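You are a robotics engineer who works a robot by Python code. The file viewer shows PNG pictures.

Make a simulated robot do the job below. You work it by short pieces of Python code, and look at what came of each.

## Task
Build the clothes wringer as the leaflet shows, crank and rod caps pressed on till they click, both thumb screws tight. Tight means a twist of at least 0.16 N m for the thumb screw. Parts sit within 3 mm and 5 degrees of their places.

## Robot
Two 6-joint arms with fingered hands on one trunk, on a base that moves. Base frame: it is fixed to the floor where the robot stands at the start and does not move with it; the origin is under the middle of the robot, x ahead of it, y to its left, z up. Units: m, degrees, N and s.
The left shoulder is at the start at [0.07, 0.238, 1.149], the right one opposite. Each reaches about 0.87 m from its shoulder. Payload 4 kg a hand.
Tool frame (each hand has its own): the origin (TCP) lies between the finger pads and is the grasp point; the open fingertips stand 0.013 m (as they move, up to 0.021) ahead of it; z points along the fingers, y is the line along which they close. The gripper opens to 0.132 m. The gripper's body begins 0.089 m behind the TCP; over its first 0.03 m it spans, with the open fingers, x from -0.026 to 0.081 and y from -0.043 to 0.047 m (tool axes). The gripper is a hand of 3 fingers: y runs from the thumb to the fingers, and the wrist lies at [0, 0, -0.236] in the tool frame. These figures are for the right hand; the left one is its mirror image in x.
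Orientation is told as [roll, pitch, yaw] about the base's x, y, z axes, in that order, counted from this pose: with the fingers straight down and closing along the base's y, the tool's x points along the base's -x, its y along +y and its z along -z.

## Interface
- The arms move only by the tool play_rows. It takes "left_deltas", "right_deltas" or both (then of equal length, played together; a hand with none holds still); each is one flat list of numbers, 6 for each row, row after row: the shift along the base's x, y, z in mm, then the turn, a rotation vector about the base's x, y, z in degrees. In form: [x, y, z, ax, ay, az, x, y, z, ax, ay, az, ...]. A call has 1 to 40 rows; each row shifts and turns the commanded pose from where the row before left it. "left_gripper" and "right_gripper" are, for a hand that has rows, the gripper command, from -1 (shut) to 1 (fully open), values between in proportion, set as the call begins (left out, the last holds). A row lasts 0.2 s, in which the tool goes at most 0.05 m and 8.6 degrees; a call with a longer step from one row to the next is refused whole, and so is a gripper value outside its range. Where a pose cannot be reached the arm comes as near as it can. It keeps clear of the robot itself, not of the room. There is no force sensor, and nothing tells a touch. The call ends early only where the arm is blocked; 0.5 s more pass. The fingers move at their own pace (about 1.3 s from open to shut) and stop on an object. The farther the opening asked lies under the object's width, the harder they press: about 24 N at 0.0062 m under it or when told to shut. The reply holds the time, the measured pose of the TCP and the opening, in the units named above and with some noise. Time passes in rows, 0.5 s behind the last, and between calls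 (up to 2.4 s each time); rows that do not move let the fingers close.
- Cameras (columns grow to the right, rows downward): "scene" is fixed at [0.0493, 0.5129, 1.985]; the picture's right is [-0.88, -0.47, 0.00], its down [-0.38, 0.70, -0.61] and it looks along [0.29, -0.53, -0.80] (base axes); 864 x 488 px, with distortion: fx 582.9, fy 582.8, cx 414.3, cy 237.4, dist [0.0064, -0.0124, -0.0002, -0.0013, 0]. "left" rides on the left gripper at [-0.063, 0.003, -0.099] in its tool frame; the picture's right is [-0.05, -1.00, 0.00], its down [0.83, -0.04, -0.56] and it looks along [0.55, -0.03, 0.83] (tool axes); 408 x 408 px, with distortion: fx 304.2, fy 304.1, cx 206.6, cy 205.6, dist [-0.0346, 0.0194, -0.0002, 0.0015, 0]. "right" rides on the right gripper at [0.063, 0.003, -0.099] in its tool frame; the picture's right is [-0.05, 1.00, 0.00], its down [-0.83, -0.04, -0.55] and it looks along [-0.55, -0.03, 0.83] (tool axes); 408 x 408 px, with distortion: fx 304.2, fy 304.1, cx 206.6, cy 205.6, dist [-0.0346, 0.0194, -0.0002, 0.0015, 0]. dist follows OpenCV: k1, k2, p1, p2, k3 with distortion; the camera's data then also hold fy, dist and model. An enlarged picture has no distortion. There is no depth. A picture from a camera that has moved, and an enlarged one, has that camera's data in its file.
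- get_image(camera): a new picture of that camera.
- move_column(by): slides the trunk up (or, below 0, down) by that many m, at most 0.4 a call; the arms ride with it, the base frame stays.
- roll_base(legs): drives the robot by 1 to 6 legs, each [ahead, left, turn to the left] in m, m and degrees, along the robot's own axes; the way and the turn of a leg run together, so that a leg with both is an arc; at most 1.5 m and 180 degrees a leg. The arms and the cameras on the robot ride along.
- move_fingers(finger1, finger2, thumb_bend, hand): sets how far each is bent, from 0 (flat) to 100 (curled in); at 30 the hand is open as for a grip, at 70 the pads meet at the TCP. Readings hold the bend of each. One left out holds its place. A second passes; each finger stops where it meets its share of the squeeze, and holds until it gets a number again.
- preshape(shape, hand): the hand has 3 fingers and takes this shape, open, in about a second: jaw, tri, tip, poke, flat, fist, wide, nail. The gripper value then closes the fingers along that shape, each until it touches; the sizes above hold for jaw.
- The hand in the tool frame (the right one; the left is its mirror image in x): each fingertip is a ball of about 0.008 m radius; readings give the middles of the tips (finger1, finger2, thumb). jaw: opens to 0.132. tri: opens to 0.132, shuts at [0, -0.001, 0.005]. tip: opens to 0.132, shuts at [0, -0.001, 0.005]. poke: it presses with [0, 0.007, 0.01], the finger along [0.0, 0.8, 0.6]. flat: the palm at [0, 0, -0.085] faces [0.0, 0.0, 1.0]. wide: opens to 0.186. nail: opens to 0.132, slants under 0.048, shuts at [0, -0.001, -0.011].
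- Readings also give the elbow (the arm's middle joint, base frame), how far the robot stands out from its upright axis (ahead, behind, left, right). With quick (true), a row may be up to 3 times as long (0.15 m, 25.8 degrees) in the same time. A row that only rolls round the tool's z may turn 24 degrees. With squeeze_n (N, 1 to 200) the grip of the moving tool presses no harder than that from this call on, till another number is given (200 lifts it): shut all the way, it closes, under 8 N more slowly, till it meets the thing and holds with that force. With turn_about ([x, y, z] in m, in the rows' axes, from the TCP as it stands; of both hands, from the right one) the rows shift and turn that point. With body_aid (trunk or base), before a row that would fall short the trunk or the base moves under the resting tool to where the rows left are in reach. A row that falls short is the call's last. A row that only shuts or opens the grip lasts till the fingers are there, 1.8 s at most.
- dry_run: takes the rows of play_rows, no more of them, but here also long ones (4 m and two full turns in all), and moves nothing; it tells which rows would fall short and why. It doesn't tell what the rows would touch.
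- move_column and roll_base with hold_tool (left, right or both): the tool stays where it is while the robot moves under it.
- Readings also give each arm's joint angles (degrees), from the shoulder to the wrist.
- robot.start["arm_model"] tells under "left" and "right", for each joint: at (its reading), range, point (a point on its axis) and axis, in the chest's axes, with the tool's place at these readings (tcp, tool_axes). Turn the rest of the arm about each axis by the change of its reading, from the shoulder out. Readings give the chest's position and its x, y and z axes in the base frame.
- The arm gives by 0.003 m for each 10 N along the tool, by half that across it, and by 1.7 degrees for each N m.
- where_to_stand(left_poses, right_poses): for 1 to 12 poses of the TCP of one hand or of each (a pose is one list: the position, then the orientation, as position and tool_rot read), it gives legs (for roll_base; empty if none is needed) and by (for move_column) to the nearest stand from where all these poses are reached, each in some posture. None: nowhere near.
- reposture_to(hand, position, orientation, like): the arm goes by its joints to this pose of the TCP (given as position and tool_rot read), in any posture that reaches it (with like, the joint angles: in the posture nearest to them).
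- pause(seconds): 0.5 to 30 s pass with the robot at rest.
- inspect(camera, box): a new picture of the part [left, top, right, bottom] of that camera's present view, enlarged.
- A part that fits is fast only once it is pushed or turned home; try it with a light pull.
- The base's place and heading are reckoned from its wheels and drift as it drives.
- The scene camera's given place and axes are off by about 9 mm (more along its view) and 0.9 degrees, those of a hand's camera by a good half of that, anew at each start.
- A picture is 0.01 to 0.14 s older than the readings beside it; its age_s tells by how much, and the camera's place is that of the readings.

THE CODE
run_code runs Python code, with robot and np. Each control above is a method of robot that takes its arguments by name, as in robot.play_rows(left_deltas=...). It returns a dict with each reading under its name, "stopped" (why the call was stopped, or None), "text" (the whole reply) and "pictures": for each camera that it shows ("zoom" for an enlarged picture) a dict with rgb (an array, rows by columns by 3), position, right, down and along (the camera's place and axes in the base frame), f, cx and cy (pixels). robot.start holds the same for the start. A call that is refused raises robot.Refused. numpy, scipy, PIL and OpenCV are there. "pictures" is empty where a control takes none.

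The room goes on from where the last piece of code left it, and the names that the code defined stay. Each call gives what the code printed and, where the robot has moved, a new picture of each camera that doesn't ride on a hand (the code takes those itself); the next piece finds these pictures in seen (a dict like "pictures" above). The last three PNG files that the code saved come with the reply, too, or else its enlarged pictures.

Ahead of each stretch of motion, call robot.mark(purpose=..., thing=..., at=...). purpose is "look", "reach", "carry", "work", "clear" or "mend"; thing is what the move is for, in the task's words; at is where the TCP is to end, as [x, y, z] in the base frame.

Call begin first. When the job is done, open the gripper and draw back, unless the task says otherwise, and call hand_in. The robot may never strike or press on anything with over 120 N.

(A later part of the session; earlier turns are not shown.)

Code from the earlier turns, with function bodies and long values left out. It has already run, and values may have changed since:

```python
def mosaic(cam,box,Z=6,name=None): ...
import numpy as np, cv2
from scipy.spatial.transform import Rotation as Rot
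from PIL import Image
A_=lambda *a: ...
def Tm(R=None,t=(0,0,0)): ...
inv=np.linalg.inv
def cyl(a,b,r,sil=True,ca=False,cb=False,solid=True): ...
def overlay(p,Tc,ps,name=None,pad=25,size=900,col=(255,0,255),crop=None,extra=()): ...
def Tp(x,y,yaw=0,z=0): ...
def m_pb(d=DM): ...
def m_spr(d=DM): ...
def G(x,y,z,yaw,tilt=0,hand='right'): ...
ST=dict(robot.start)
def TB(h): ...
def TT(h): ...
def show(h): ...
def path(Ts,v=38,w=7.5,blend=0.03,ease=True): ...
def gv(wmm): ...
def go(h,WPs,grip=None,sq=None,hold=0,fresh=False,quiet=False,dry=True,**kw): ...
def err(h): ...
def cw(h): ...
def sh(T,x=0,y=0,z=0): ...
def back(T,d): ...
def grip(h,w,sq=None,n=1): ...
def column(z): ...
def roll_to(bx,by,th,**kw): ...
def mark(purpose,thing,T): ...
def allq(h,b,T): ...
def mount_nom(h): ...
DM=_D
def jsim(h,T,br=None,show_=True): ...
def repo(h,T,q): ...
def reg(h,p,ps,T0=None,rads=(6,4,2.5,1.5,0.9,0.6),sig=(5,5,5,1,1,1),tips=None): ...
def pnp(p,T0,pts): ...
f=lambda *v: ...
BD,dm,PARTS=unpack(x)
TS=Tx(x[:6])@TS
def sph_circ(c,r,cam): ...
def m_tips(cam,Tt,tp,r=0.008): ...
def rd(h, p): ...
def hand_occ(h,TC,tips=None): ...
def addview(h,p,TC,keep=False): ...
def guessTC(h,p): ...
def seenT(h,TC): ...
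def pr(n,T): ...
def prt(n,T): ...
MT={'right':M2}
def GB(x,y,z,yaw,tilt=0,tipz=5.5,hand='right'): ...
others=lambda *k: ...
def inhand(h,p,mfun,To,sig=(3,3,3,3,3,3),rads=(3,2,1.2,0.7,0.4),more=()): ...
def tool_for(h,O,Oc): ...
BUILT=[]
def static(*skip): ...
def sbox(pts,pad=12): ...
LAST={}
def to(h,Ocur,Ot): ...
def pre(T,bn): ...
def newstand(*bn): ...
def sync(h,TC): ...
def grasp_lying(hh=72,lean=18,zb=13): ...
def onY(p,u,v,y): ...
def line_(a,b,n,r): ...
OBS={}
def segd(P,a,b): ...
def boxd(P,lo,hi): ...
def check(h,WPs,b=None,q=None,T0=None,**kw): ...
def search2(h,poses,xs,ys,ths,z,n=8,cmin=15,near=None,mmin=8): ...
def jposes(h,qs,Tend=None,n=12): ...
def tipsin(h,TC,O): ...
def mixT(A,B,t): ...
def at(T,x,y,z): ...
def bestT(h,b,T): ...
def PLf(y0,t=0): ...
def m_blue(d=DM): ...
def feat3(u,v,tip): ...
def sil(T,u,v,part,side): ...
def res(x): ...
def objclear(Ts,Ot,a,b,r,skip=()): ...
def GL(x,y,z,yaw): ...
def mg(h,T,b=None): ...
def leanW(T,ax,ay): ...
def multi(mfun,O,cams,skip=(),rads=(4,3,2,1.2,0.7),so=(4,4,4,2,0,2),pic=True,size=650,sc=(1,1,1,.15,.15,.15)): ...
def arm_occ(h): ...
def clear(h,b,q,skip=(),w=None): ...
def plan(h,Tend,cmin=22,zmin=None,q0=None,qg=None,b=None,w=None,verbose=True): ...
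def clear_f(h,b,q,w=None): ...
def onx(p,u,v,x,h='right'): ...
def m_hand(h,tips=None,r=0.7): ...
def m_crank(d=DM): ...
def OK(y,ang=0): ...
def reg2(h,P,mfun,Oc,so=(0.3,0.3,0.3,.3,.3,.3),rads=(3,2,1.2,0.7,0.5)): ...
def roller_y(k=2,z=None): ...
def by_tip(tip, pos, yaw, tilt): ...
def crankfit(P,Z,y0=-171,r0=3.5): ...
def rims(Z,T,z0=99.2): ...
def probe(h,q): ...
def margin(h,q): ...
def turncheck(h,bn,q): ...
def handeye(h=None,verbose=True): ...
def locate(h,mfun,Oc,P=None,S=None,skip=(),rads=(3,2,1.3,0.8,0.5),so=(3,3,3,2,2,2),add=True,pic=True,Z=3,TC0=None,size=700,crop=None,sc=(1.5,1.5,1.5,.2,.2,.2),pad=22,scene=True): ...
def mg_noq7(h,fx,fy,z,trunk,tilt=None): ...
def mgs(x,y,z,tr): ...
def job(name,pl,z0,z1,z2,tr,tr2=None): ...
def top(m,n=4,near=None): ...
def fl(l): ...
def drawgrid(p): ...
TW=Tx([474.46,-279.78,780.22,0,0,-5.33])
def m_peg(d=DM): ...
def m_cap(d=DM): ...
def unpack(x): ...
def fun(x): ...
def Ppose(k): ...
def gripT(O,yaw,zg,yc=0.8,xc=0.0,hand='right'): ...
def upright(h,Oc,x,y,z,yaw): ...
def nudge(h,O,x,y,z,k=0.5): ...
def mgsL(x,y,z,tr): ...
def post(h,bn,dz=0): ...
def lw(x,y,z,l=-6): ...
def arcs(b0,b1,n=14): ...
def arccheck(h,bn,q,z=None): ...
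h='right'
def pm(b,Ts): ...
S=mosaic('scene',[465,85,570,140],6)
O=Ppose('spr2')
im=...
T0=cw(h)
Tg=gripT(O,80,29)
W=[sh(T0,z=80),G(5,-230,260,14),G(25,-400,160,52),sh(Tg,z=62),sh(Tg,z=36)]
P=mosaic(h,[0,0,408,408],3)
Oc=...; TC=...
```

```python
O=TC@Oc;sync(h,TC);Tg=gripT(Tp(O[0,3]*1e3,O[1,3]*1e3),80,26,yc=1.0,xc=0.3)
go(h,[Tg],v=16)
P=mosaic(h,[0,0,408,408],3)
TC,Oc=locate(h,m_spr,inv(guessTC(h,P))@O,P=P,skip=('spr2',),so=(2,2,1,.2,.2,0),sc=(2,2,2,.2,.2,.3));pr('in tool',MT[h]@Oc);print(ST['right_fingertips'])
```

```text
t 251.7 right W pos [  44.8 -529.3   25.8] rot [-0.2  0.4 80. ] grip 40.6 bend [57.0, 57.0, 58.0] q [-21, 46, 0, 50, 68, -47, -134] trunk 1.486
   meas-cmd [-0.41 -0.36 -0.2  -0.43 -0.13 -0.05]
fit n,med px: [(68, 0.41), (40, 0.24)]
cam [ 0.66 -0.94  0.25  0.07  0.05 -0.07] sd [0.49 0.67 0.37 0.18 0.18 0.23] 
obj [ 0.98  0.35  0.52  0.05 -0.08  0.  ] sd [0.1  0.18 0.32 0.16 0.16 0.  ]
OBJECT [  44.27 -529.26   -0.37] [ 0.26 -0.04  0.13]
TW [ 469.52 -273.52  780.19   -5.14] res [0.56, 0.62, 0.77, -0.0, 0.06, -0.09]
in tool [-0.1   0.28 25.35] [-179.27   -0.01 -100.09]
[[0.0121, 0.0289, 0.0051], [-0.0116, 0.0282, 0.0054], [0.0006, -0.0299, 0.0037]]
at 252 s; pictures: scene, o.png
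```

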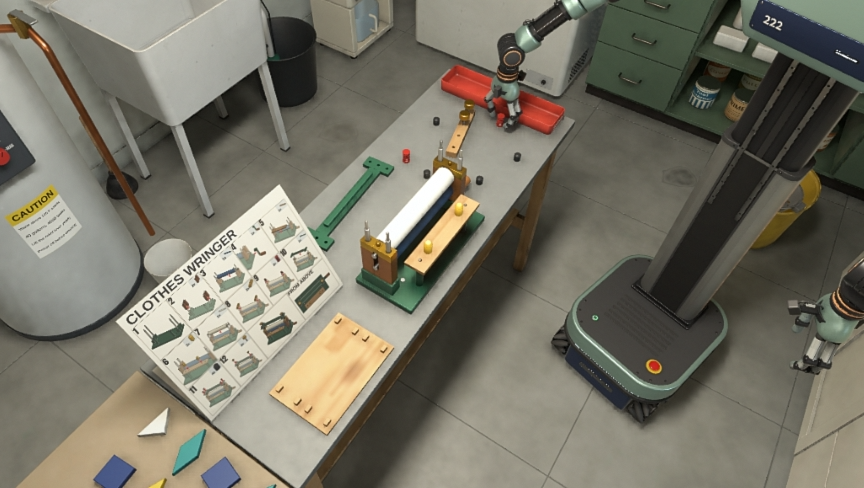

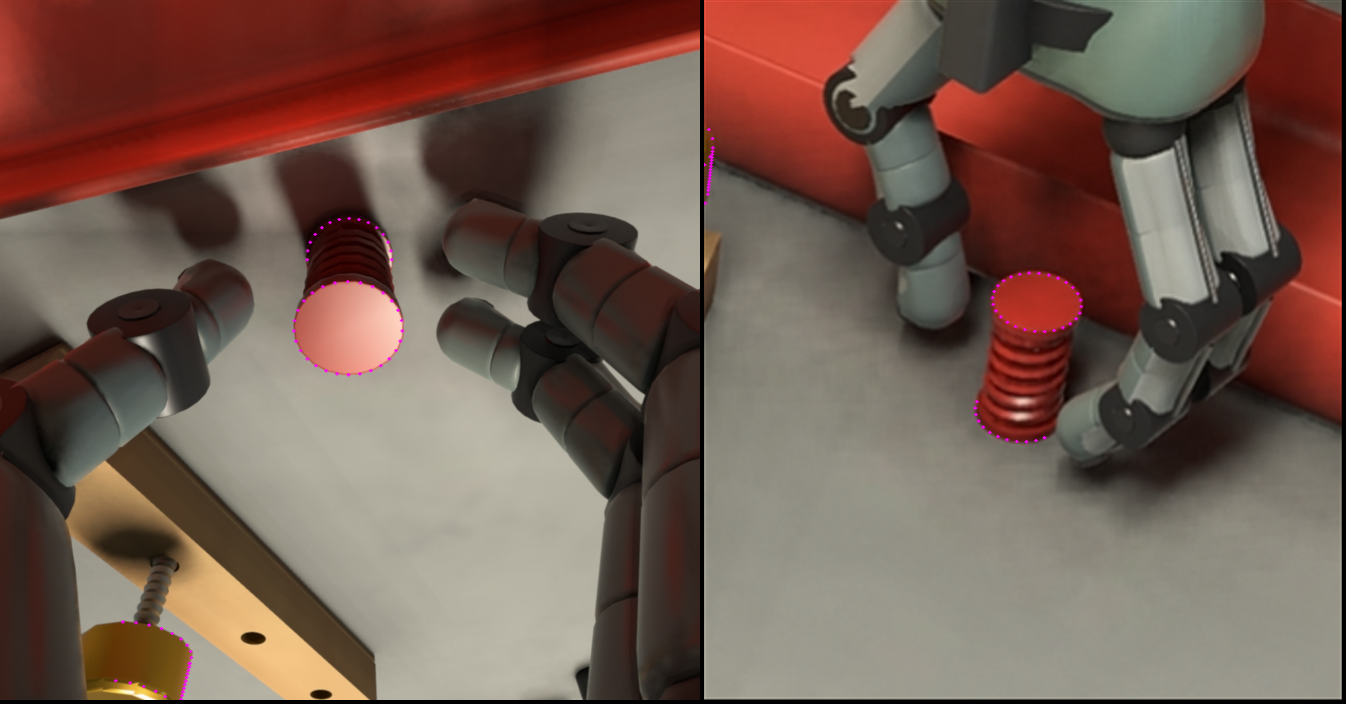

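```python
grip(h,0,10);del PARTS['spr2']
mark('carry','red spring',G(0,-150,197,0))
go(h,[sh(cw(h),z=26)],v=13)
P=mosaic(h,[0,0,408,408],3)
TC,Oc=locate(h,m_spr,Oc,P=P,so=(2,2,1.5,4,4,0),sc=(2,2,2,.2,.2,.3));pr('in tool',MT[h]@Oc)
```

```text
t 253.9 right W pos [  45.8 -527.5   25. ] rot [-0.2  0.4 79.9] grip 10.4 bend [66.0, 65.0, 68.0] q [-20, 46, 0, 50, 67, -47, -134] trunk 1.486
   tips [[12.4, 14.7, 4.9], [-12.0, 16.0, 4.9], [-0.1, -12.6, 3.6]]
t 255.1 right W pos [  45.  -529.2   50.2] rot [-0.3  0.5 79.9] grip 12.2 bend [66.0, 66.0, 67.0] q [-28, 51, 0, 59, 70, -47, -128] trunk 1.488
   meas-cmd [-0.13 -0.14 -1.8  -0.54 -0.21 -0.05]
fit n,med px: [(79, 0.33), (33, 0.53)]
cam [ 0.01 -1.14 -0.42  0.06  0.04 -0.04] sd [0.56 0.68 0.43 0.18 0.18 0.25] 
obj [-2.88 -0.15  0.68 -1.65 -1.82  0.  ] sd [0.22 0.2  0.35 0.27 0.37 0.  ]
OBJECT [  41.25 -530.18   25.86] [-1.47 -1.88  0.1 ]
TW [ 469.51 -273.38  780.19   -5.14] res [1.11, 0.11, 0.35, -0.02, 0.06, -0.05]
in tool [ 0.59  3.15 24.67] [ 179.08    1.81 -100.09]
at 255 s; pictures: scene, o.png
```

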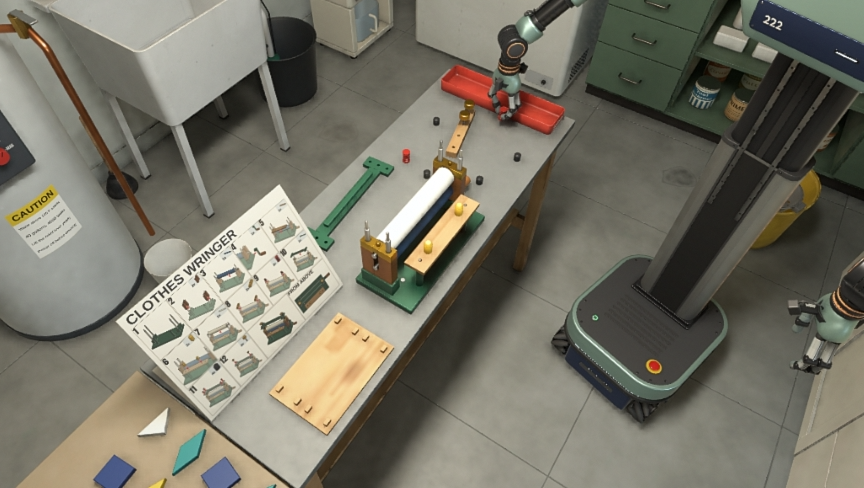

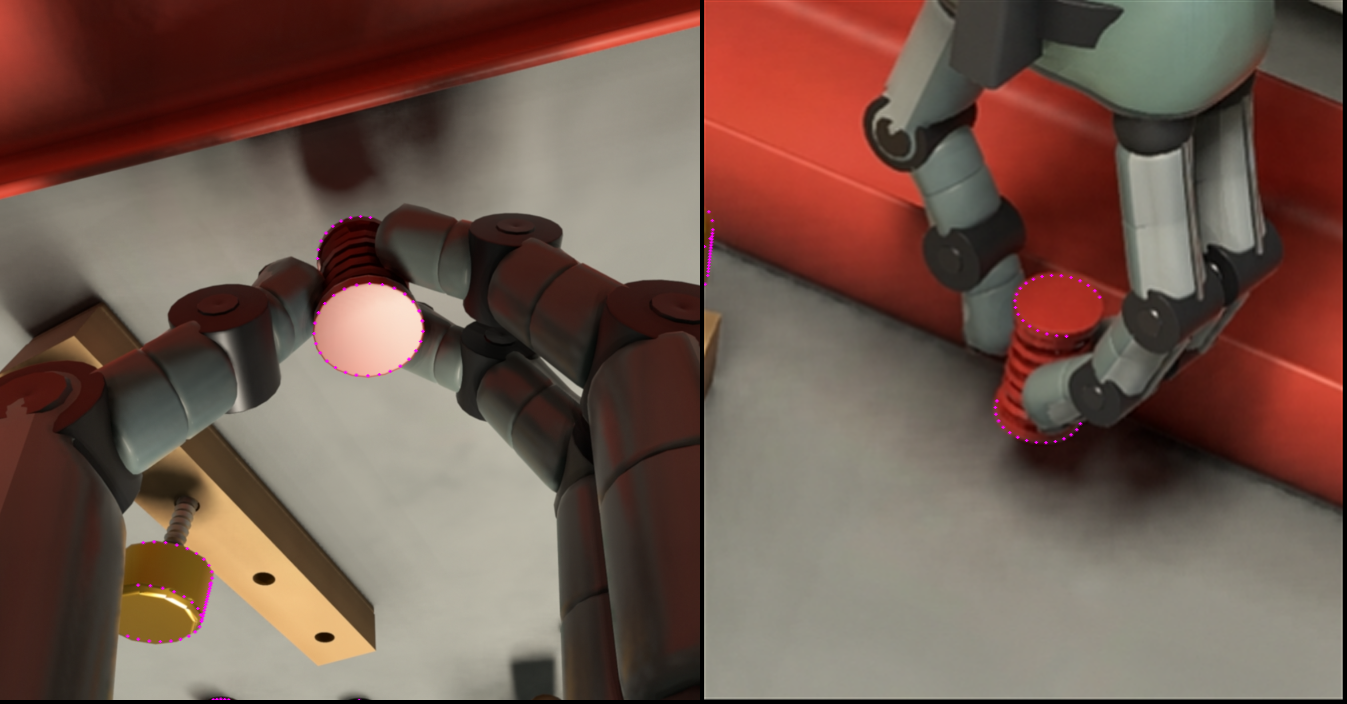

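```python
Th=upright(h,Oc,-0.2,-150.1,192,0);prt('Th',Th)
W=[G(35,-470,115,62),G(20,-370,185,42),G(3,-230,264,10),sh(Th,z=46),Th]
q1=check(h,W,v=42,w=8.3,blend=0.018)
Ts=path([TB(h)]+[TW@T for T in W],v=42,w=8.3,blend=0.018);print([np.round((inv(TW)@T)[:3,3]*1e3).astype(int).tolist() for T in Ts[-6:]])
go(h,W[:-1]+[sh(Th,z=38)],v=42,w=8.3,blend=0.018)
P=mosaic(h,[0,0,408,408],3)
TC,Oc=locate(h,m_spr,Oc,P=P,so=(.7,.7,.7,1,1,0),sc=(3,3,2,.25,.25,.4),rads=(5,3,2,1.3,.8,.5),pad=40);pr('in tool',MT[h]@Oc);print(tipsin(h,TC,np.eye(4)))
```

```text
Th [   0.13 -154.09  216.55] [ 1.94 -0.59 -0.01]
rows 13 min margin 18 at row 10 [20, 37, 0, 75, 35, -97, -27] max step 16 end q [24, 31, 0, 64, 28, -90, -28] clearance ((-1, 'fingers', 'rods'), 11)
[[10, -290, 230], [6, -255, 250], [3, -217, 264], [1, -176, 263], [0, -154, 237], [0, -154, 217]]
t 258.1 right W pos [  -1.2 -154.   253. ] rot [ 1.6 -0.3 -0.1] grip 12.1 bend [66.0, 66.0, 68.0] q [24, 34, 0, 71, 31, -96, -26] trunk 1.486
   meas-cmd [-1.34  0.04 -1.55 -0.34  0.29 -0.05]
fit n,med px: [(611, 0.48), (19, 0.3)]
cam [ 0.33  0.42  0.65 -0.02 -0.15 -0.09] sd [0.1  0.22 0.18 0.03 0.02 0.04] 
obj [-0.29  0.16  0.62  0.7   0.09  0.  ] sd [0.22 0.21 0.28 0.3  0.37 0.  ]
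OBJECT [  -0.53 -150.24  228.95] [  0.37  -0.37 -79.95]
TW [ 469.42 -273.34  780.18   -5.14] res [-0.64, -0.01, 0.28, 0.17, -0.01, 0.01]
in tool [ 0.46  3.52 24.08] [ 179.78    1.72 -100.09]
[[ -12.6 -139.5  248.3]
 [  12.4 -139.1  248.2]
 [  -0.1 -166.9  249. ]]
at 258 s; pictures: scene, o.png
```

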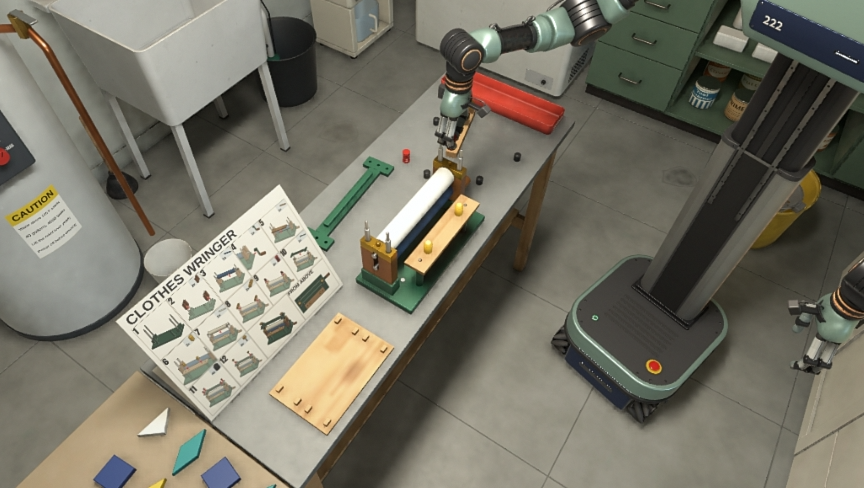

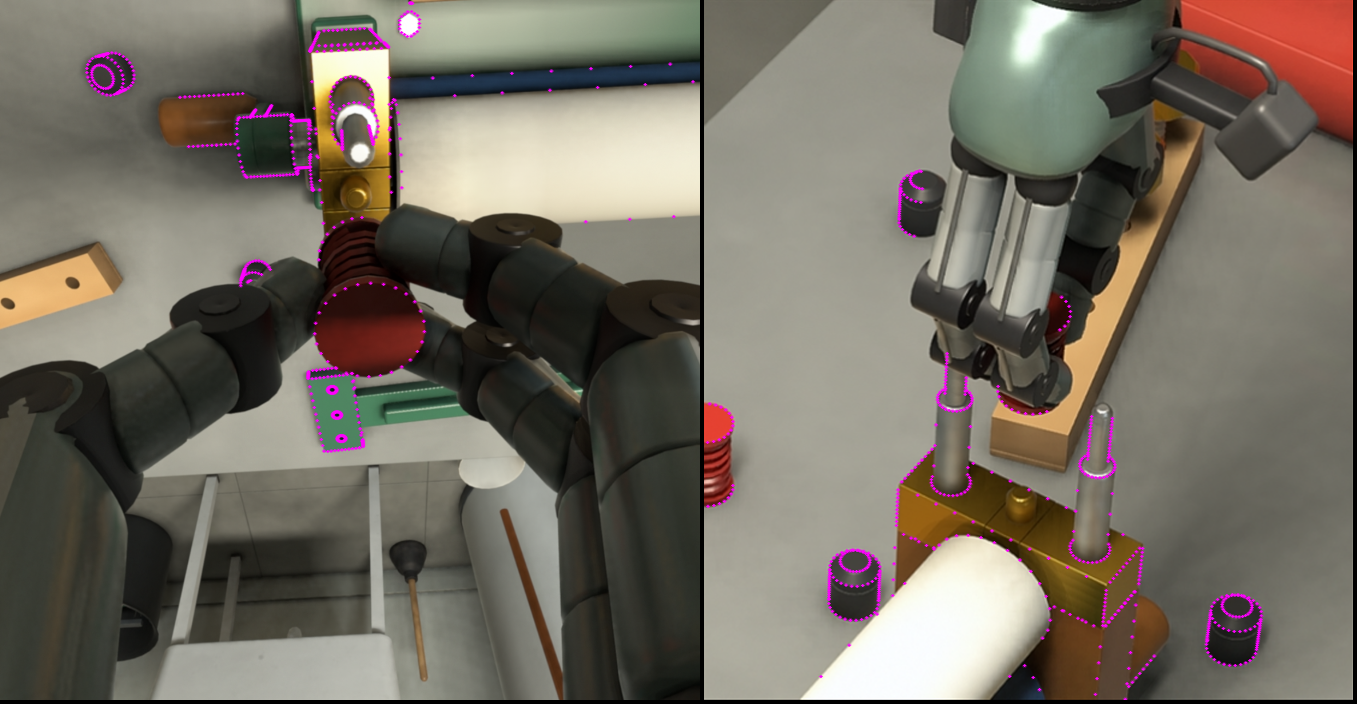

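```python
go(h,[nudge(h,TC@Oc,-0.2,-150.1,185)],v=14)
P=mosaic(h,[0,0,408,408],3)
TC,Oc=locate(h,m_spr,Oc,P=P,so=(.4,.4,.4,.7,.7,0),sc=(2,2,2,.2,.2,.3),pad=40);pr('in tool',MT[h]@Oc)
```

```text
t 259.6 right W pos [   0.  -154.5  209.7] rot [1.9 0.1 0. ] grip 12.1 bend [66.0, 66.0, 68.0] q [24, 31, 0, 64, 29, -89, -29] trunk 1.487
   meas-cmd [-0.63 -0.44 -0.89 -0.19  0.47  0.05]
fit n,med px: [(578, 0.55), (17, 0.53)]
cam [-0.07 -0.23 -0.13 -0.11 -0.09 -0.09] sd [0.06 0.11 0.13 0.02 0.02 0.03] 
obj [-0.12  0.09  0.14  0.28  0.11  0.  ] sd [0.21 0.26 0.24 0.38 0.36 0.  ]
OBJECT [   0.2  -149.64  185.04] [  0.36   0.15 -79.93]
TW [ 469.45 -273.32  780.18   -5.14] res [0.08, -0.23, -0.08, 0.13, -0.1, -0.02]
in tool [ 0.38  3.65 23.94] [-179.94    1.61 -100.09]
at 260 s; pictures: scene, o.png
```

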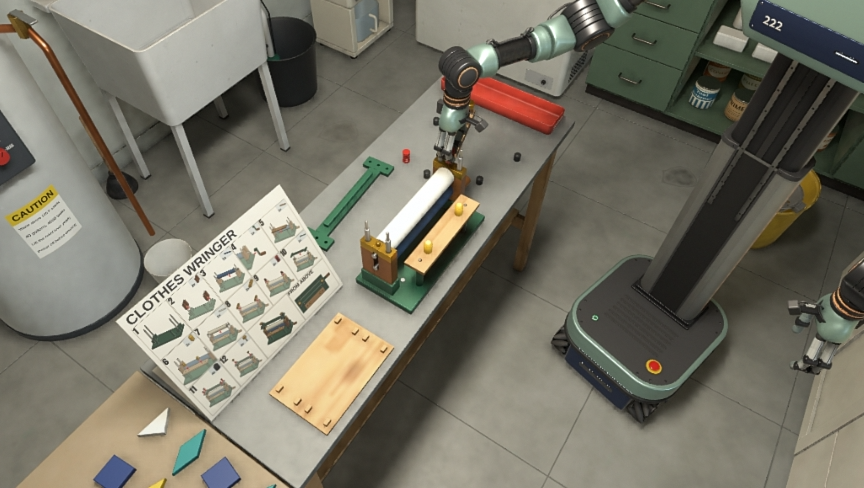

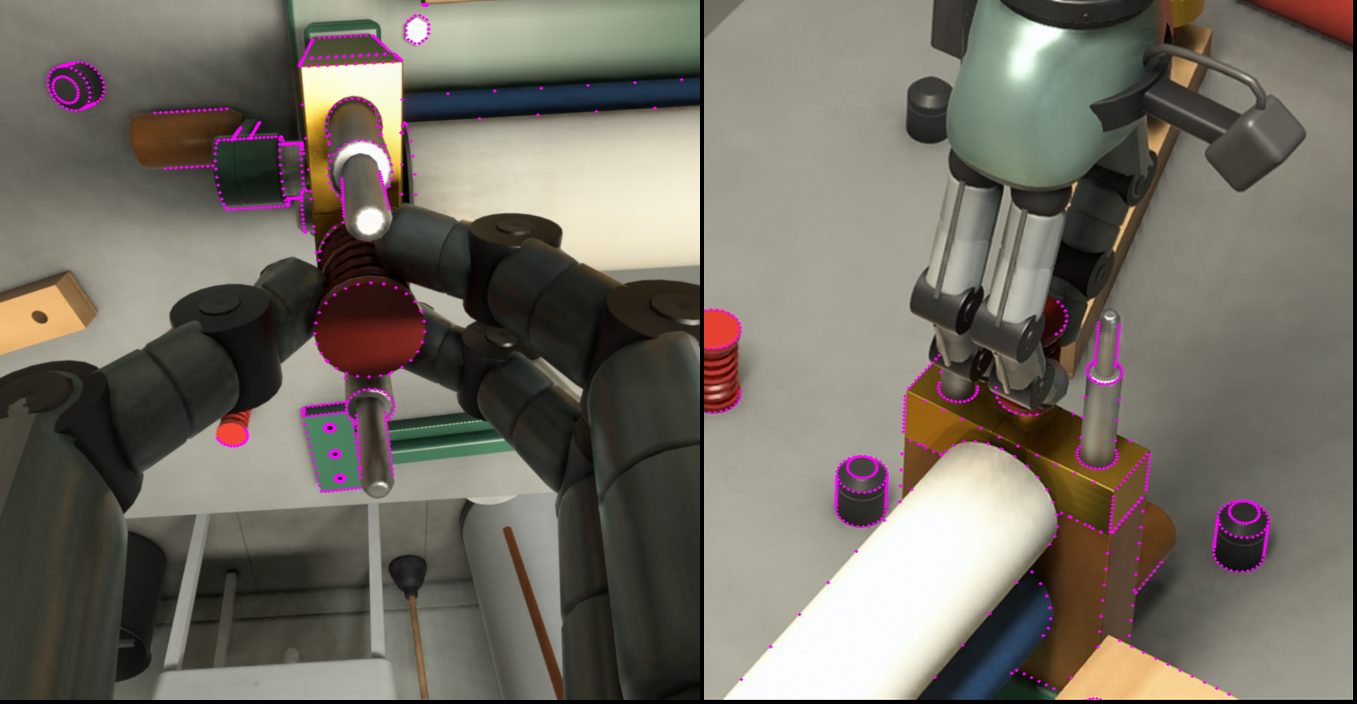

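```python
T0=cw(h);T=sh(T0,x=-0.3,y=-0.3,z=-16)
mark('work','red spring',T)
go(h,[sh(T0,x=-0.3,y=-0.3,z=-2),T],v=3.5,blend=0.0005)
P=mosaic(h,[0,0,408,408],3)
TC,Oc=locate(h,m_spr,Oc,P=P,so=(1,1,2.5,2,2,0),sc=(2,2,2,.2,.2,.3),pad=40);pr('in tool',MT[h]@Oc)
```

```text
t 261.0 right W pos [  -0.6 -153.8  195.7] rot [ 1.8 -0.1  0. ] grip 10.8 bend [66.0, 66.0, 68.0] q [24, 30, 0, 61, 28, -87, -30] trunk 1.487
   meas-cmd [-0.89  0.51  1.11 -0.29  0.27  0.05]
fit n,med px: [(598, 0.55), (17, 0.83)]
cam [ 0.4   0.63  0.11 -0.   -0.11 -0.02] sd [0.05 0.09 0.11 0.02 0.02 0.03] 
obj [ 0.51  0.14  2.01  2.89 -0.54  0.  ] sd [0.27 0.3  0.36 0.45 0.47 0.  ]
OBJECT [  -0.09 -150.21  173.8 ] [  3.38  -0.39 -79.92]
TW [ 469.38 -273.31  780.18   -5.14] res [-0.52, 0.13, -0.27, 0.1, 0.0, 0.04]
in tool [ 0.16  3.25 21.91] [-177.06    2.15 -100.08]
at 261 s; pictures: scene, o.png
```

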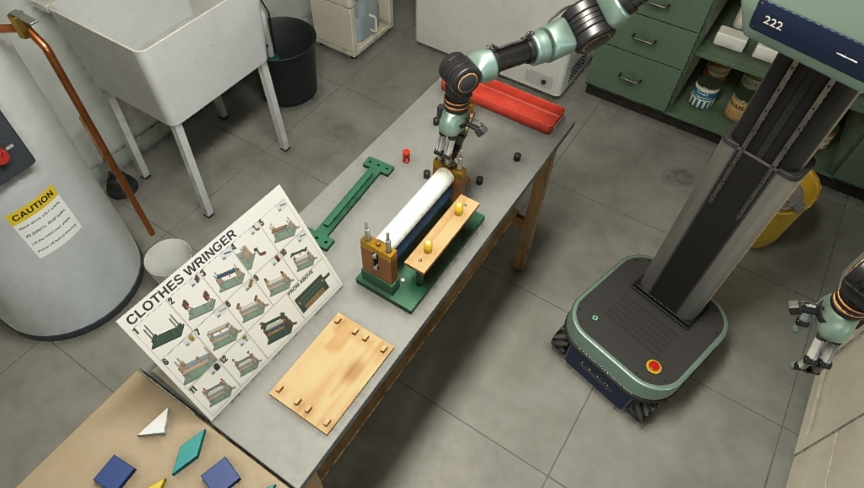

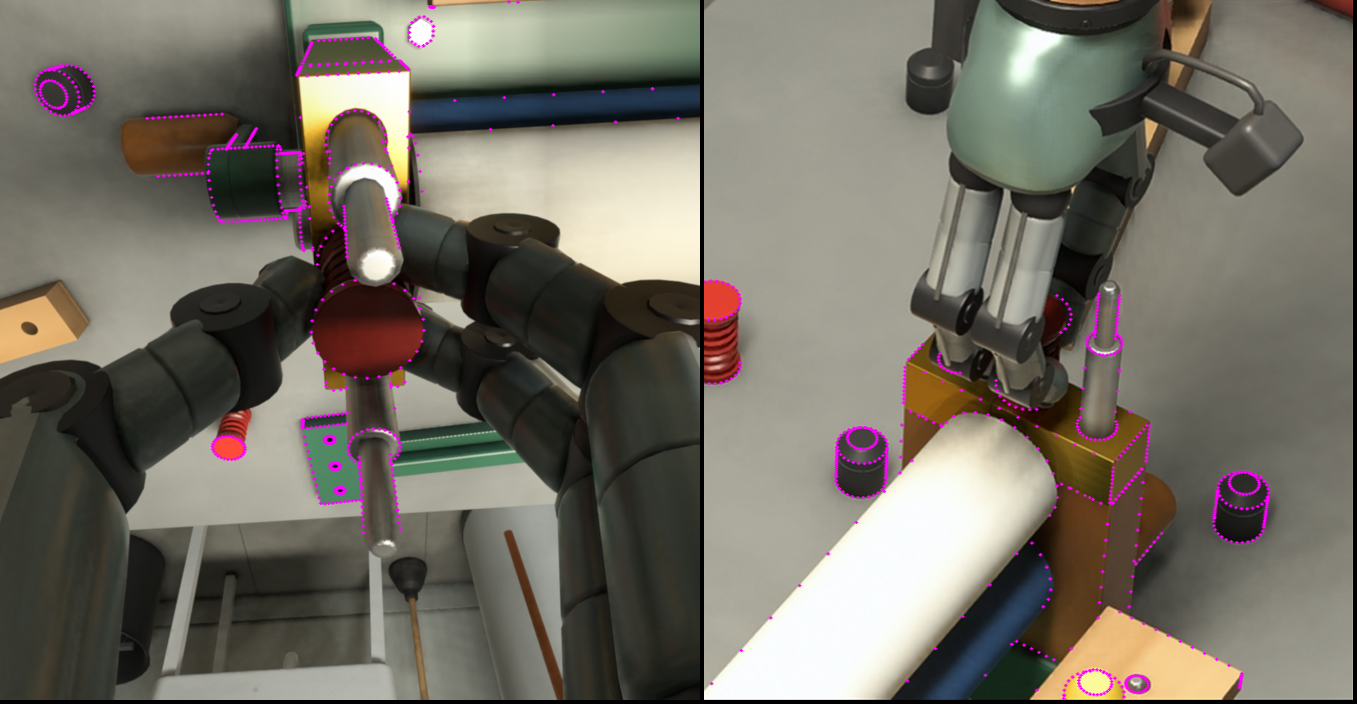

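```python
go(h,[sh(cw(h),z=1.5)],grip=41,hold=2)
P=mosaic(h,[0,0,408,408],3)
TC,Oc=locate(h,m_spr,inv(guessTC(h,P))@Tp(-0.2,-150.1,0,171),P=P,so=(1,1,2.5,2,2,0),sc=(2,2,2,.2,.2,.3),pad=30)
```

```text
t 262.0 right W pos [  -1.  -154.9  195.4] rot [1.7 0.  0. ] grip 37.4 bend [58.0, 58.0, 59.0] q [24, 30, 0, 61, 28, -87, -29] trunk 1.485
   meas-cmd [-1.4  -0.54 -0.69 -0.39  0.37  0.05]
fit n,med px: [(642, 0.61), (8, 0.86)]
cam [ 0.21 -0.36  1.29 -0.01 -0.   -0.05] sd [0.05 0.08 0.11 0.02 0.02 0.03] 
obj [-0.57 -0.31  3.41  1.04 -1.81  0.  ] sd [0.33 0.16 0.48 0.32 0.59 0.  ]
OBJECT [  -0.31 -150.2   173.16] [ 1.   -1.81  0.03]
TW [ 469.34 -273.3   780.18   -5.14] res [-0.41, 0.15, 1.24, 0.03, -0.01, -0.04]
at 262 s; pictures: scene, o.png
```

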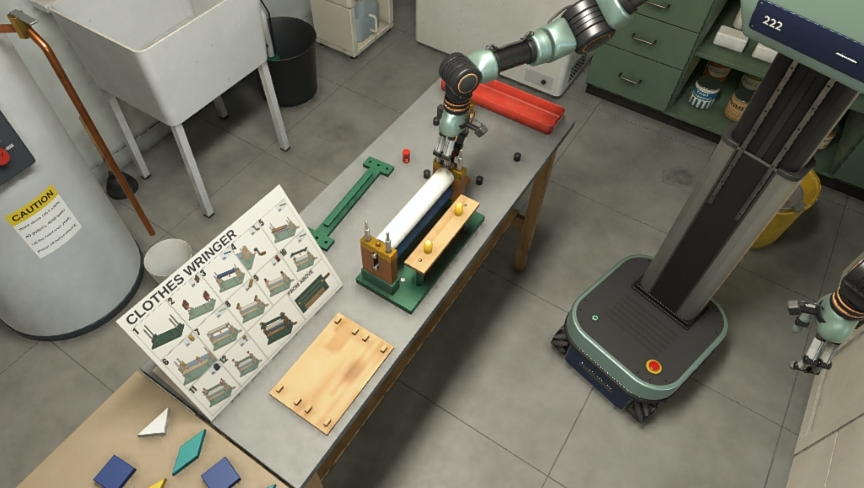

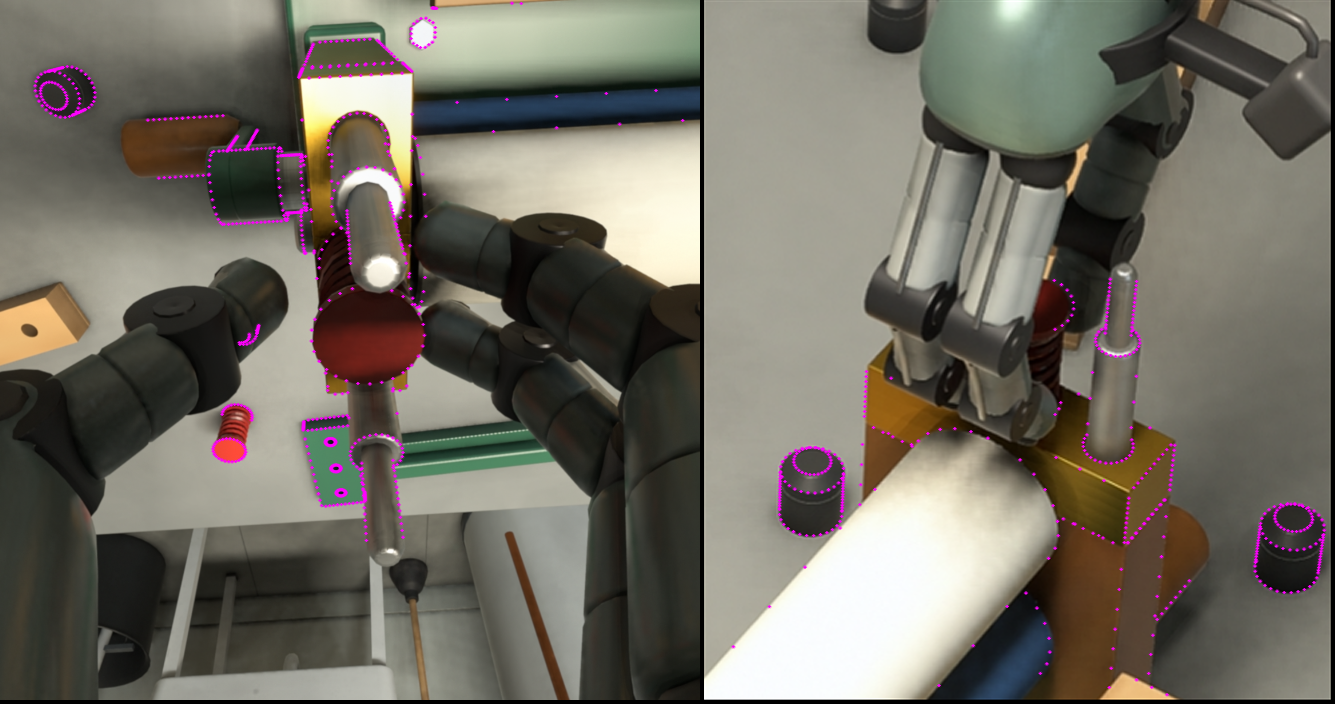

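```python
def jobp(pts,tr=1.486): return np.min([mgs(*p,tr) for p in pts],0)
def xy(k): return tuple(PARTS[k][1:3])
Ls=[(0,150,258),(0,150,200),(100,30,235)]
j_spr=jobp([xy('spr1')+(26,),xy('spr1')+(70,)]+Ls)
j_c1=jobp([xy('cap1')+(20,),xy('cap1')+(65,),(-28,150,268),(28,150,268),(100,30,235)])
j_c3=jobp([xy('cap3')+(20,),xy('cap3')+(65,),(-28,150,268),(28,150,268),(100,30,235)])
j_tp=jobp([(0,0,268),(0,0,228)])
for trp in (1.486,1.42,1.36,1.30):
    j_tk=jobp([xy('top')+(16,),xy('top')+(60,)],trp)
    for nm,m in (('all',np.min([j_spr,j_c1,j_c3,j_tp,j_tk],0)),('spr+top',np.min([j_spr,j_tp,j_tk],0)),('top+c1',np.min([j_c1,j_tp,j_tk],0))):
        i=np.argmax(m);print(trp,nm,fl(top(m,2)),[round(j[i]) for j in (j_spr,j_c1,j_c3,j_tp,j_tk)])
print('spr',fl(top(j_spr,3,near=(-0.185,-0.75,70))),'c1c3',fl(top(np.minimum(j_c1,j_c3),3)))
```

```text
1.486 all [(2.0, 0.05, -0.5, 80.0), (1.0, 0.05, -0.48, 75.0)] [7, 3, 2, 14, 11]
1.486 spr+top [(7.0, 0.05, -0.5, 80.0), (6.0, 0.07, -0.54, 85.0)] [7, 3, 2, 14, 11]
1.486 top+c1 [(5.0, 0.07, -0.54, 85.0), (4.0, 0.11, -0.56, 90.0)] [6, 5, -3, 17, 17]
1.42 all [(7.0, 0.01, -0.56, 75.0), (6.0, 0.01, -0.54, 75.0)] [10, 7, 7, 9, 8]
1.42 spr+top [(12.0, -0.01, -0.52, 80.0), (9.0, -0.01, -0.48, 75.0)] [12, 8, -12, 13, 12]
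1.42 top+c1 [(8.0, -0.01, -0.52, 80.0), (7.0, 0.01, -0.56, 75.0)] [12, 8, -12, 13, 12]
1.36 all [(11.0, -0.01, -0.6, 80.0), (9.0, -0.01, -0.58, 75.0)] [14, 11, 11, 15, 15]
1.36 spr+top [(14.0, -0.01, -0.6, 80.0), (13.0, -0.03, -0.56, 80.0)] [14, 11, 11, 15, 15]
1.36 top+c1 [(11.0, -0.01, -0.6, 80.0), (10.0, -0.03, -0.56, 80.0)] [14, 11, 11, 15, 15]
1.3 all [(12.0, -0.01, -0.62, 80.0), (11.0, -0.01, -0.6, 80.0)] [16, 13, 13, 12, 30]
1.3 spr+top [(17.0, -0.03, -0.62, 85.0), (16.0, -0.03, -0.6, 85.0)] [17, 14, -7, 25, 25]
1.3 top+c1 [(15.0, -0.03, -0.64, 85.0), (14.0, -0.05, -0.6, 85.0)] [14, 15, 0, 21, 20]
spr [(18.0, -0.03, -0.62, 80.0), (18.0, -0.01, -0.62, 75.0), (17.0, -0.03, -0.64, 80.0)] c1c3 [(18.0, -0.01, -0.64, 75.0), (17.0, -0.01, -0.62, 70.0), (17.0, 0.01, -0.64, 70.0)]
at 262 s; pictures: none, as the robot has not moved
```

```python
bn=(-0.01,-0.61,79);bN=bn+(1.486,);O=Ppose('spr1')
print(pm(bN,[gripT(O,y_,z_) for y_ in (0,30) for z_ in (26,115)]))
Tw=pre(gripT(O,10,115),bn);prt('wait',Tw)
T0=cw(h);W=[sh(T0,z=68),G(5,-230,262,0),Tw];q1=check(h,W,v=45,blend=0.018);arccheck(h,bn,q1);arccheck('left',bn,np.array(ST['left_joint angles']))
mark('clear','red spring',Tw)
go(h,W,v=45,blend=0.018)
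O2=multi(m_spr,Tp(-0.2,-150.1,0,171.5),['scene'],so=(0.3,0.3,3,2,2,0),rads=(3,2,1.5,1,0.7))
```

```text
[(34, [-16, 45, 49, -49, -43]), (26, [-39, 64, 75, -46, -25]), (34, [-16, 45, 49, -49, -73]), (26, [-39, 64, 75, -46, -55])]
wait [  44.06 -496.68  115.  ] [0.  0.  0.7]
rows 11 min margin 18 at row 2 [15, 42, 0, 80, 40, -97, -22] max step 9 end q [-40, 64, 0, 76, 76, -45, -34] clearance ((8, 'fingers', 'rods'), 0)
arc clearance (102, 'cam', 'pbR') legs ok True min x -0.18
[[44, -497, 115], [69, -459, 115], [94, -421, 115], [117, -382, 115], [140, -343, 115], [161, -303, 115], [181, -263, 115], [191, -242, 115]]
arc clearance (560, 'cam', 'board') legs ok True min x -0.18
[[-822, -92, 197], [-807, -76, 197], [-792, -60, 197], [-777, -44, 197], [-763, -27, 197], [-749, -10, 197], [-736, 7, 197], [-729, 16, 197]]
t 264.6 right W pos [  44.9 -498.5  112.2] rot [-0.   0.4  0.5] grip 40.8 bend [58.0, 57.0, 58.0] q [-39, 64, 0, 75, 77, -46, -35] trunk 1.486
   meas-cmd [ 0.81 -1.8  -2.78 -0.    0.4  -0.16]
fit n,med px: [(44, 0.28)]
obj [-0.06 -0.04  0.8   0.44  0.12  0.  ] sd [0.25 0.29 0.6  0.86 0.66 0.  ] cams [0. 0. 0. 0. 0. 0.]
OBJECT [  -0.26 -150.14  172.3 ] [0.44 0.12 0.  ]
at 265 s; pictures: scene, o.png
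```

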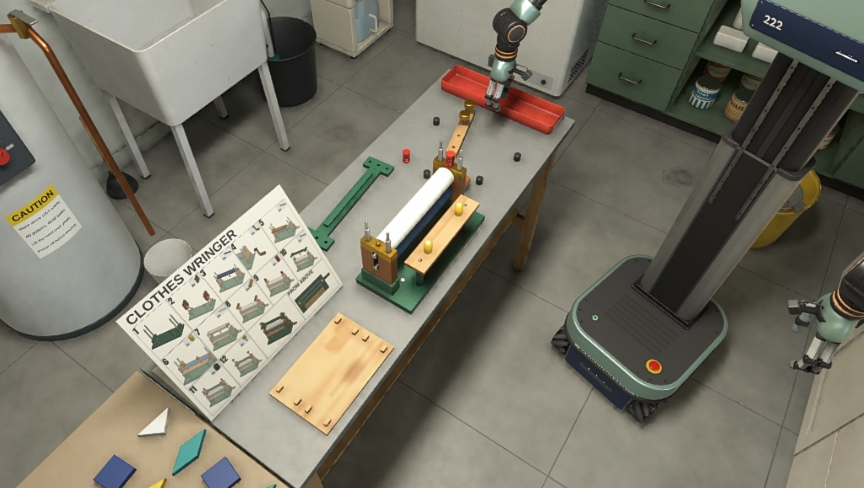

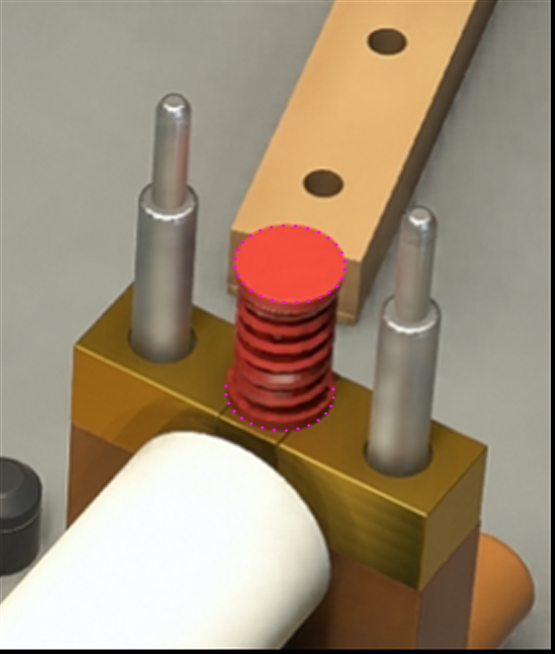

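```python
BUILT.append((m_spr,Tp(-0.26,-150.14,0,172.3)))
OBS['sprR']=np.array([[0,-150,z,11] for z in (180,190,197)],float)
mark('reach','red spring',gripT(O,10,26))
newstand(*bn);show(h)
P=mosaic(h,[0,0,408,408],3);TC=reg(h,P,static(),T0=guessTC(h,P),rads=(12,9,6,4,2.5,1.5,0.9,0.6),sig=(8,8,2,.25,.25,1));prt('seen',seenT(h,TC));prt('read',TT(h))
TC,Oc=locate(h,m_spr,inv(TC)@O,P=P,TC0=TC,skip=('spr1',),so=(1,1,.5,.2,.2,0),sc=(2,2,1,.2,.2,.5));pr('in tool',MT[h]@Oc)
```

```text
base [-0.0063, -0.6094, 78.7]
t 266.9 right W pos [ 195.8 -243.4  111.9] rot [-0.2  0.4  9.5] grip 40.8 bend [58.0, 57.0, 58.0] q [-39, 64, 0, 75, 76, -46, -35] trunk 1.486
fit n,med px: [(67, 0.17)]
reg [-1.86 -0.99 -0.71 -0.09 -0.02  0.13] sd [0.7  0.68 0.66 0.18 0.17 0.17]
seen [ 194.79 -245.64  111.9 ] [-0.12  0.29  9.41]
read [ 195.84 -243.45  111.92] [-0.2   0.4   9.54]
fit n,med px: [(66, 0.21), (44, 0.16)]
cam [ 0.03 -0.   -0.17  0.   -0.    0.08] sd [0.77 0.65 0.48 0.17 0.18 0.25] 
obj [-0.02  0.02  0.04  0.02  0.03  0.  ] sd [0.16 0.12 0.42 0.17 0.17 0.  ]
OBJECT [ 193.18 -241.55    0.18] [ 0.07  0.04 -0.07]
TW [ 469.58 -272.01  780.17   -4.95] res [0.0, -0.0, -0.26, -0.1, -0.09, -0.0]
in tool [  0.24   4.4  111.85] [-179.8     0.24 -170.59]
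at 267 s; pictures: scene, o.png
```

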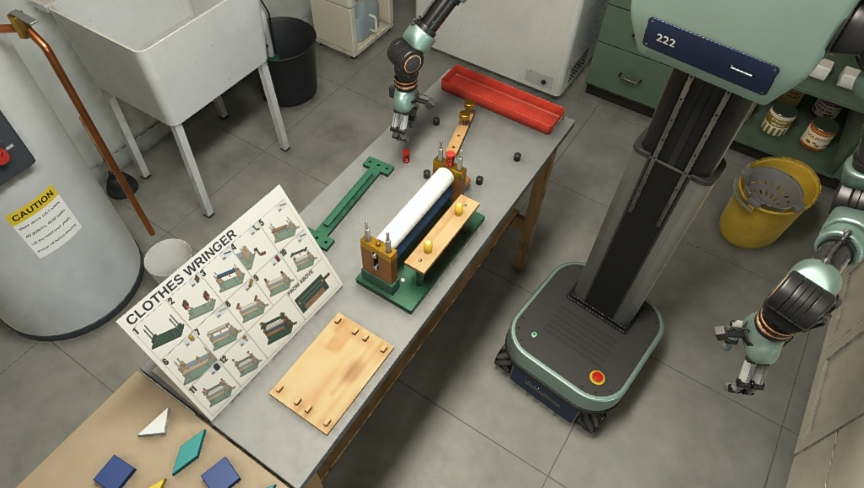

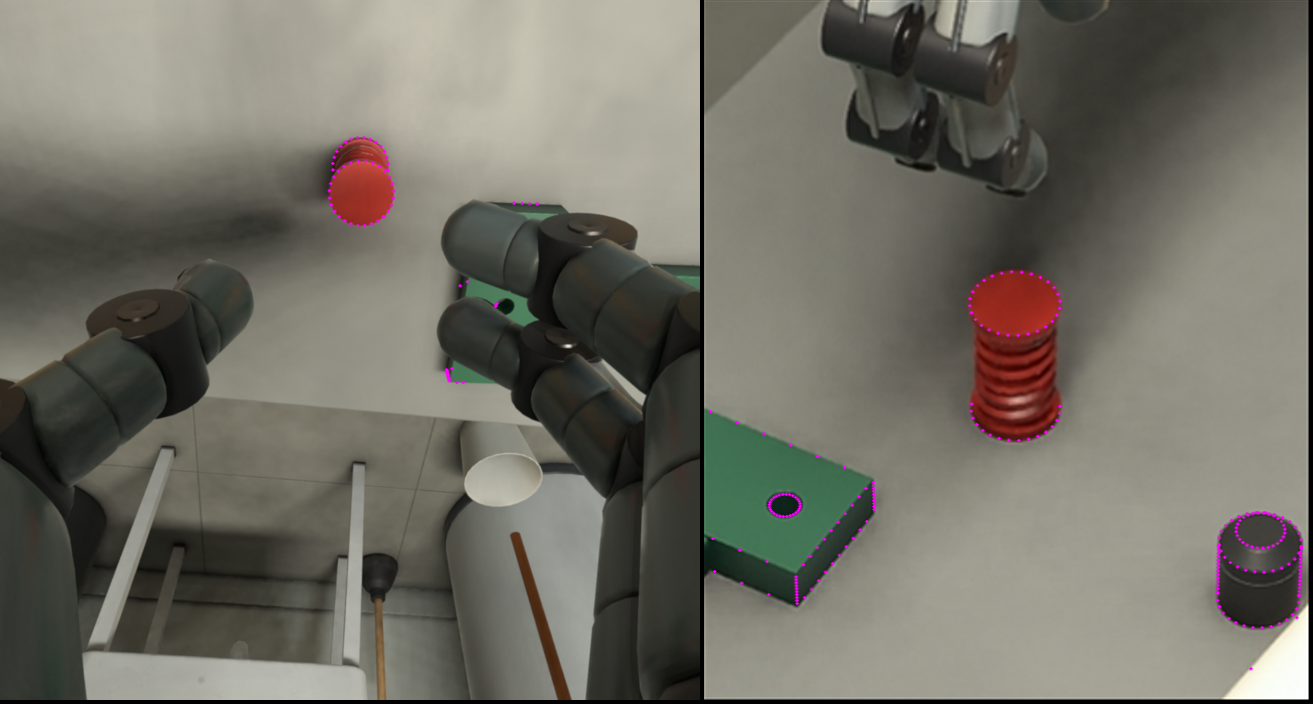

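```python
O=TC@Oc;sync(h,TC);Tg=gripT(Tp(O[0,3]*1e3,O[1,3]*1e3),5,26,yc=1.8,xc=0.3)
go(h,[sh(Tg,z=35),Tg],v=24,blend=0.01)
P=mosaic(h,[0,0,408,408],3)
TC,Oc=locate(h,m_spr,inv(guessTC(h,P))@O,P=P,skip=('spr1',),so=(2,2,1,.2,.2,0),sc=(2,2,1,.2,.2,.3),pic=False);pt=(MT[h]@Oc)[:3,3]*1e3;print(pt)
if abs(pt[0])<2 and abs(pt[1]-1.8)<2 and 22<pt[2]<29:
    grip(h,0,10);del PARTS['spr1']
    mark('carry','red spring',G(0,150,197,0))
    go(h,[sh(cw(h),z=30)],v=15)
    P=mosaic(h,[0,0,408,408],3)
    TC,Oc=locate(h,m_spr,Oc,P=P,so=(2,2,1.5,4,4,0),sc=(2,2,1,.2,.2,.3));pr('in tool',MT[h]@Oc)
```

```text
t 268.3 right W pos [ 190.6 -244.5   28.5] rot [0.1 0.2 4.9] grip 40.8 bend [58.0, 57.0, 58.0] q [-17, 45, 0, 51, 63, -49, -47] trunk 1.487
   meas-cmd [-3.03 -1.15  2.53  0.08  0.21 -0.05]
fit n,med px: [(74, 0.29), (10, 1.03)]
cam [ 0.78  1.38 -0.35 -0.04  0.04 -0.02] sd [0.66 0.64 0.75 0.18 0.18 0.25] 
obj [-2.75 -1.47  0.18 -0.01  0.01  0.  ] sd [0.18 0.1  0.33 0.16 0.16 0.  ]
OBJECT [ 191.44 -242.13    1.47] [ 0.08  0.01 -0.03]
TW [ 469.13 -272.34  780.17   -4.96] res [-0.52, 0.4, -1.09, -0.02, -0.04, -0.02]
[ 0.2463  1.0083 27.8   ]
t 269.8 right W pos [ 191.2 -243.8   28.9] rot [0.1 0.1 5. ] grip 8.1 bend [68.0, 67.0, 66.0] q [-17, 45, 0, 51, 63, -49, -47] trunk 1.487
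   tips [[12.6, 10.7, 6.1], [-11.9, 12.9, 6.6], [0.4, -17.4, 4.7]]
t 271.0 right W pos [ 192.2 -242.9   57.5] rot [0.1 0.1 5. ] grip 9.1 bend [68.0, 67.0, 67.0] q [-24, 50, 0, 61, 66, -50, -40] trunk 1.487
   meas-cmd [-1.92 -0.05  1.53  0.09  0.11 -0.05]
fit n,med px: [(54, 0.42), (20, 1.18)]
cam [ 0.73 -0.09  0.66 -0.02 -0.01  0.03] sd [0.64 0.58 0.53 0.18 0.19 0.26] 
obj [ 0.11 -0.18  2.14 -0.59 -2.19  0.  ] sd [0.29 0.19 0.48 0.35 0.35 0.  ]
OBJECT [ 193.15 -241.82   31.21] [-0.52 -2.26 -0.11]
TW [ 468.94 -272.62  780.17   -4.95] res [-0.21, 0.45, 0.56, -0.0, -0.02, 0.02]
in tool [ 0.15  0.82 25.67] [ 179.38    2.24 -174.94]
at 271 s; pictures: scene, n.png, o.png
```

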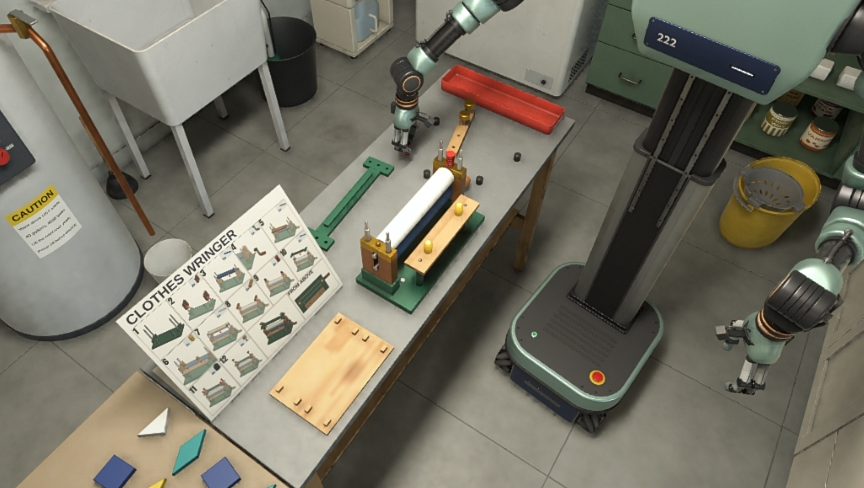

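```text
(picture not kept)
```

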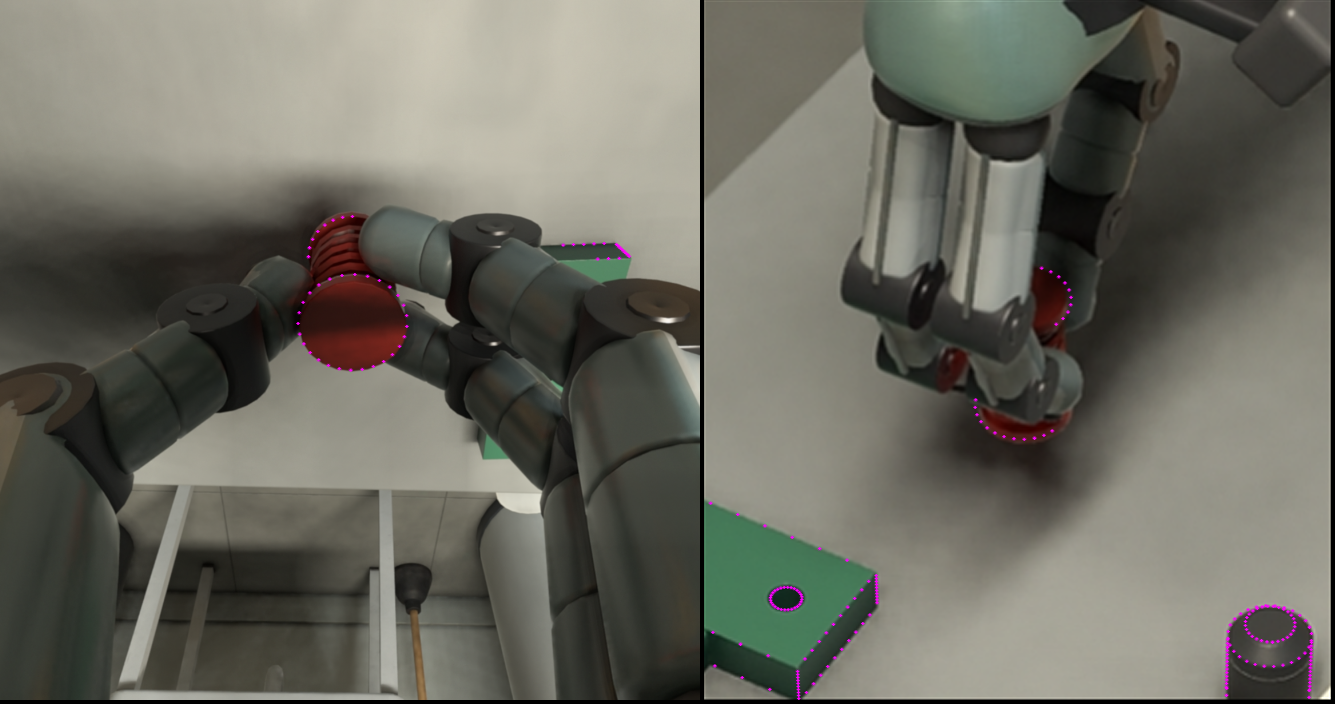

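```python
def m_spr(d=DM): return [cyl((0,0,d['sH']-2.5),(0,0,d['sH']),d['sr'],sil=False,cb=True,ca=True),cyl((0,0,0),(0,0,2.6),d['sr'],sil=False,ca=True,cb=True),cyl((0,0,2.6),(0,0,d['sH']-2.5),d['sr']-1.5,sil=False)]
Ot=MT[h]@Oc;Oc0=inv(MT[h])@Tm(Rot.from_euler('xyz',[180,0.5,-175],degrees=True).as_matrix(),A_(0.6,0.8,27.6)/1e3)
TC,Oc=locate(h,m_spr,Oc0,P=P,S=LAST['S'],so=(1,1,1,2,2,0),sc=(2,2,1,.2,.2,.3),rads=(1.2,.8,.5,.4),add=False,crop=[450,330,800,700]);pr('in tool',MT[h]@Oc)
```

```text
fit n,med px: [(65, 0.38), (33, 0.69)]
cam [ 0.02  0.09 -0.19  0.    0.01 -0.03] sd [0.64 0.56 0.5  0.19 0.19 0.23] 
obj [-0.01  0.05  0.09 -0.8   0.48  0.  ] sd [0.27 0.14 0.63 0.28 0.32 0.  ]
OBJECT [ 192.48 -242.26   30.14] [-0.71 -0.02  0.01]
in tool [ 0.6   0.85 27.51] [ 179.2     0.02 -175.  ]
at 271 s; pictures: o.png
```

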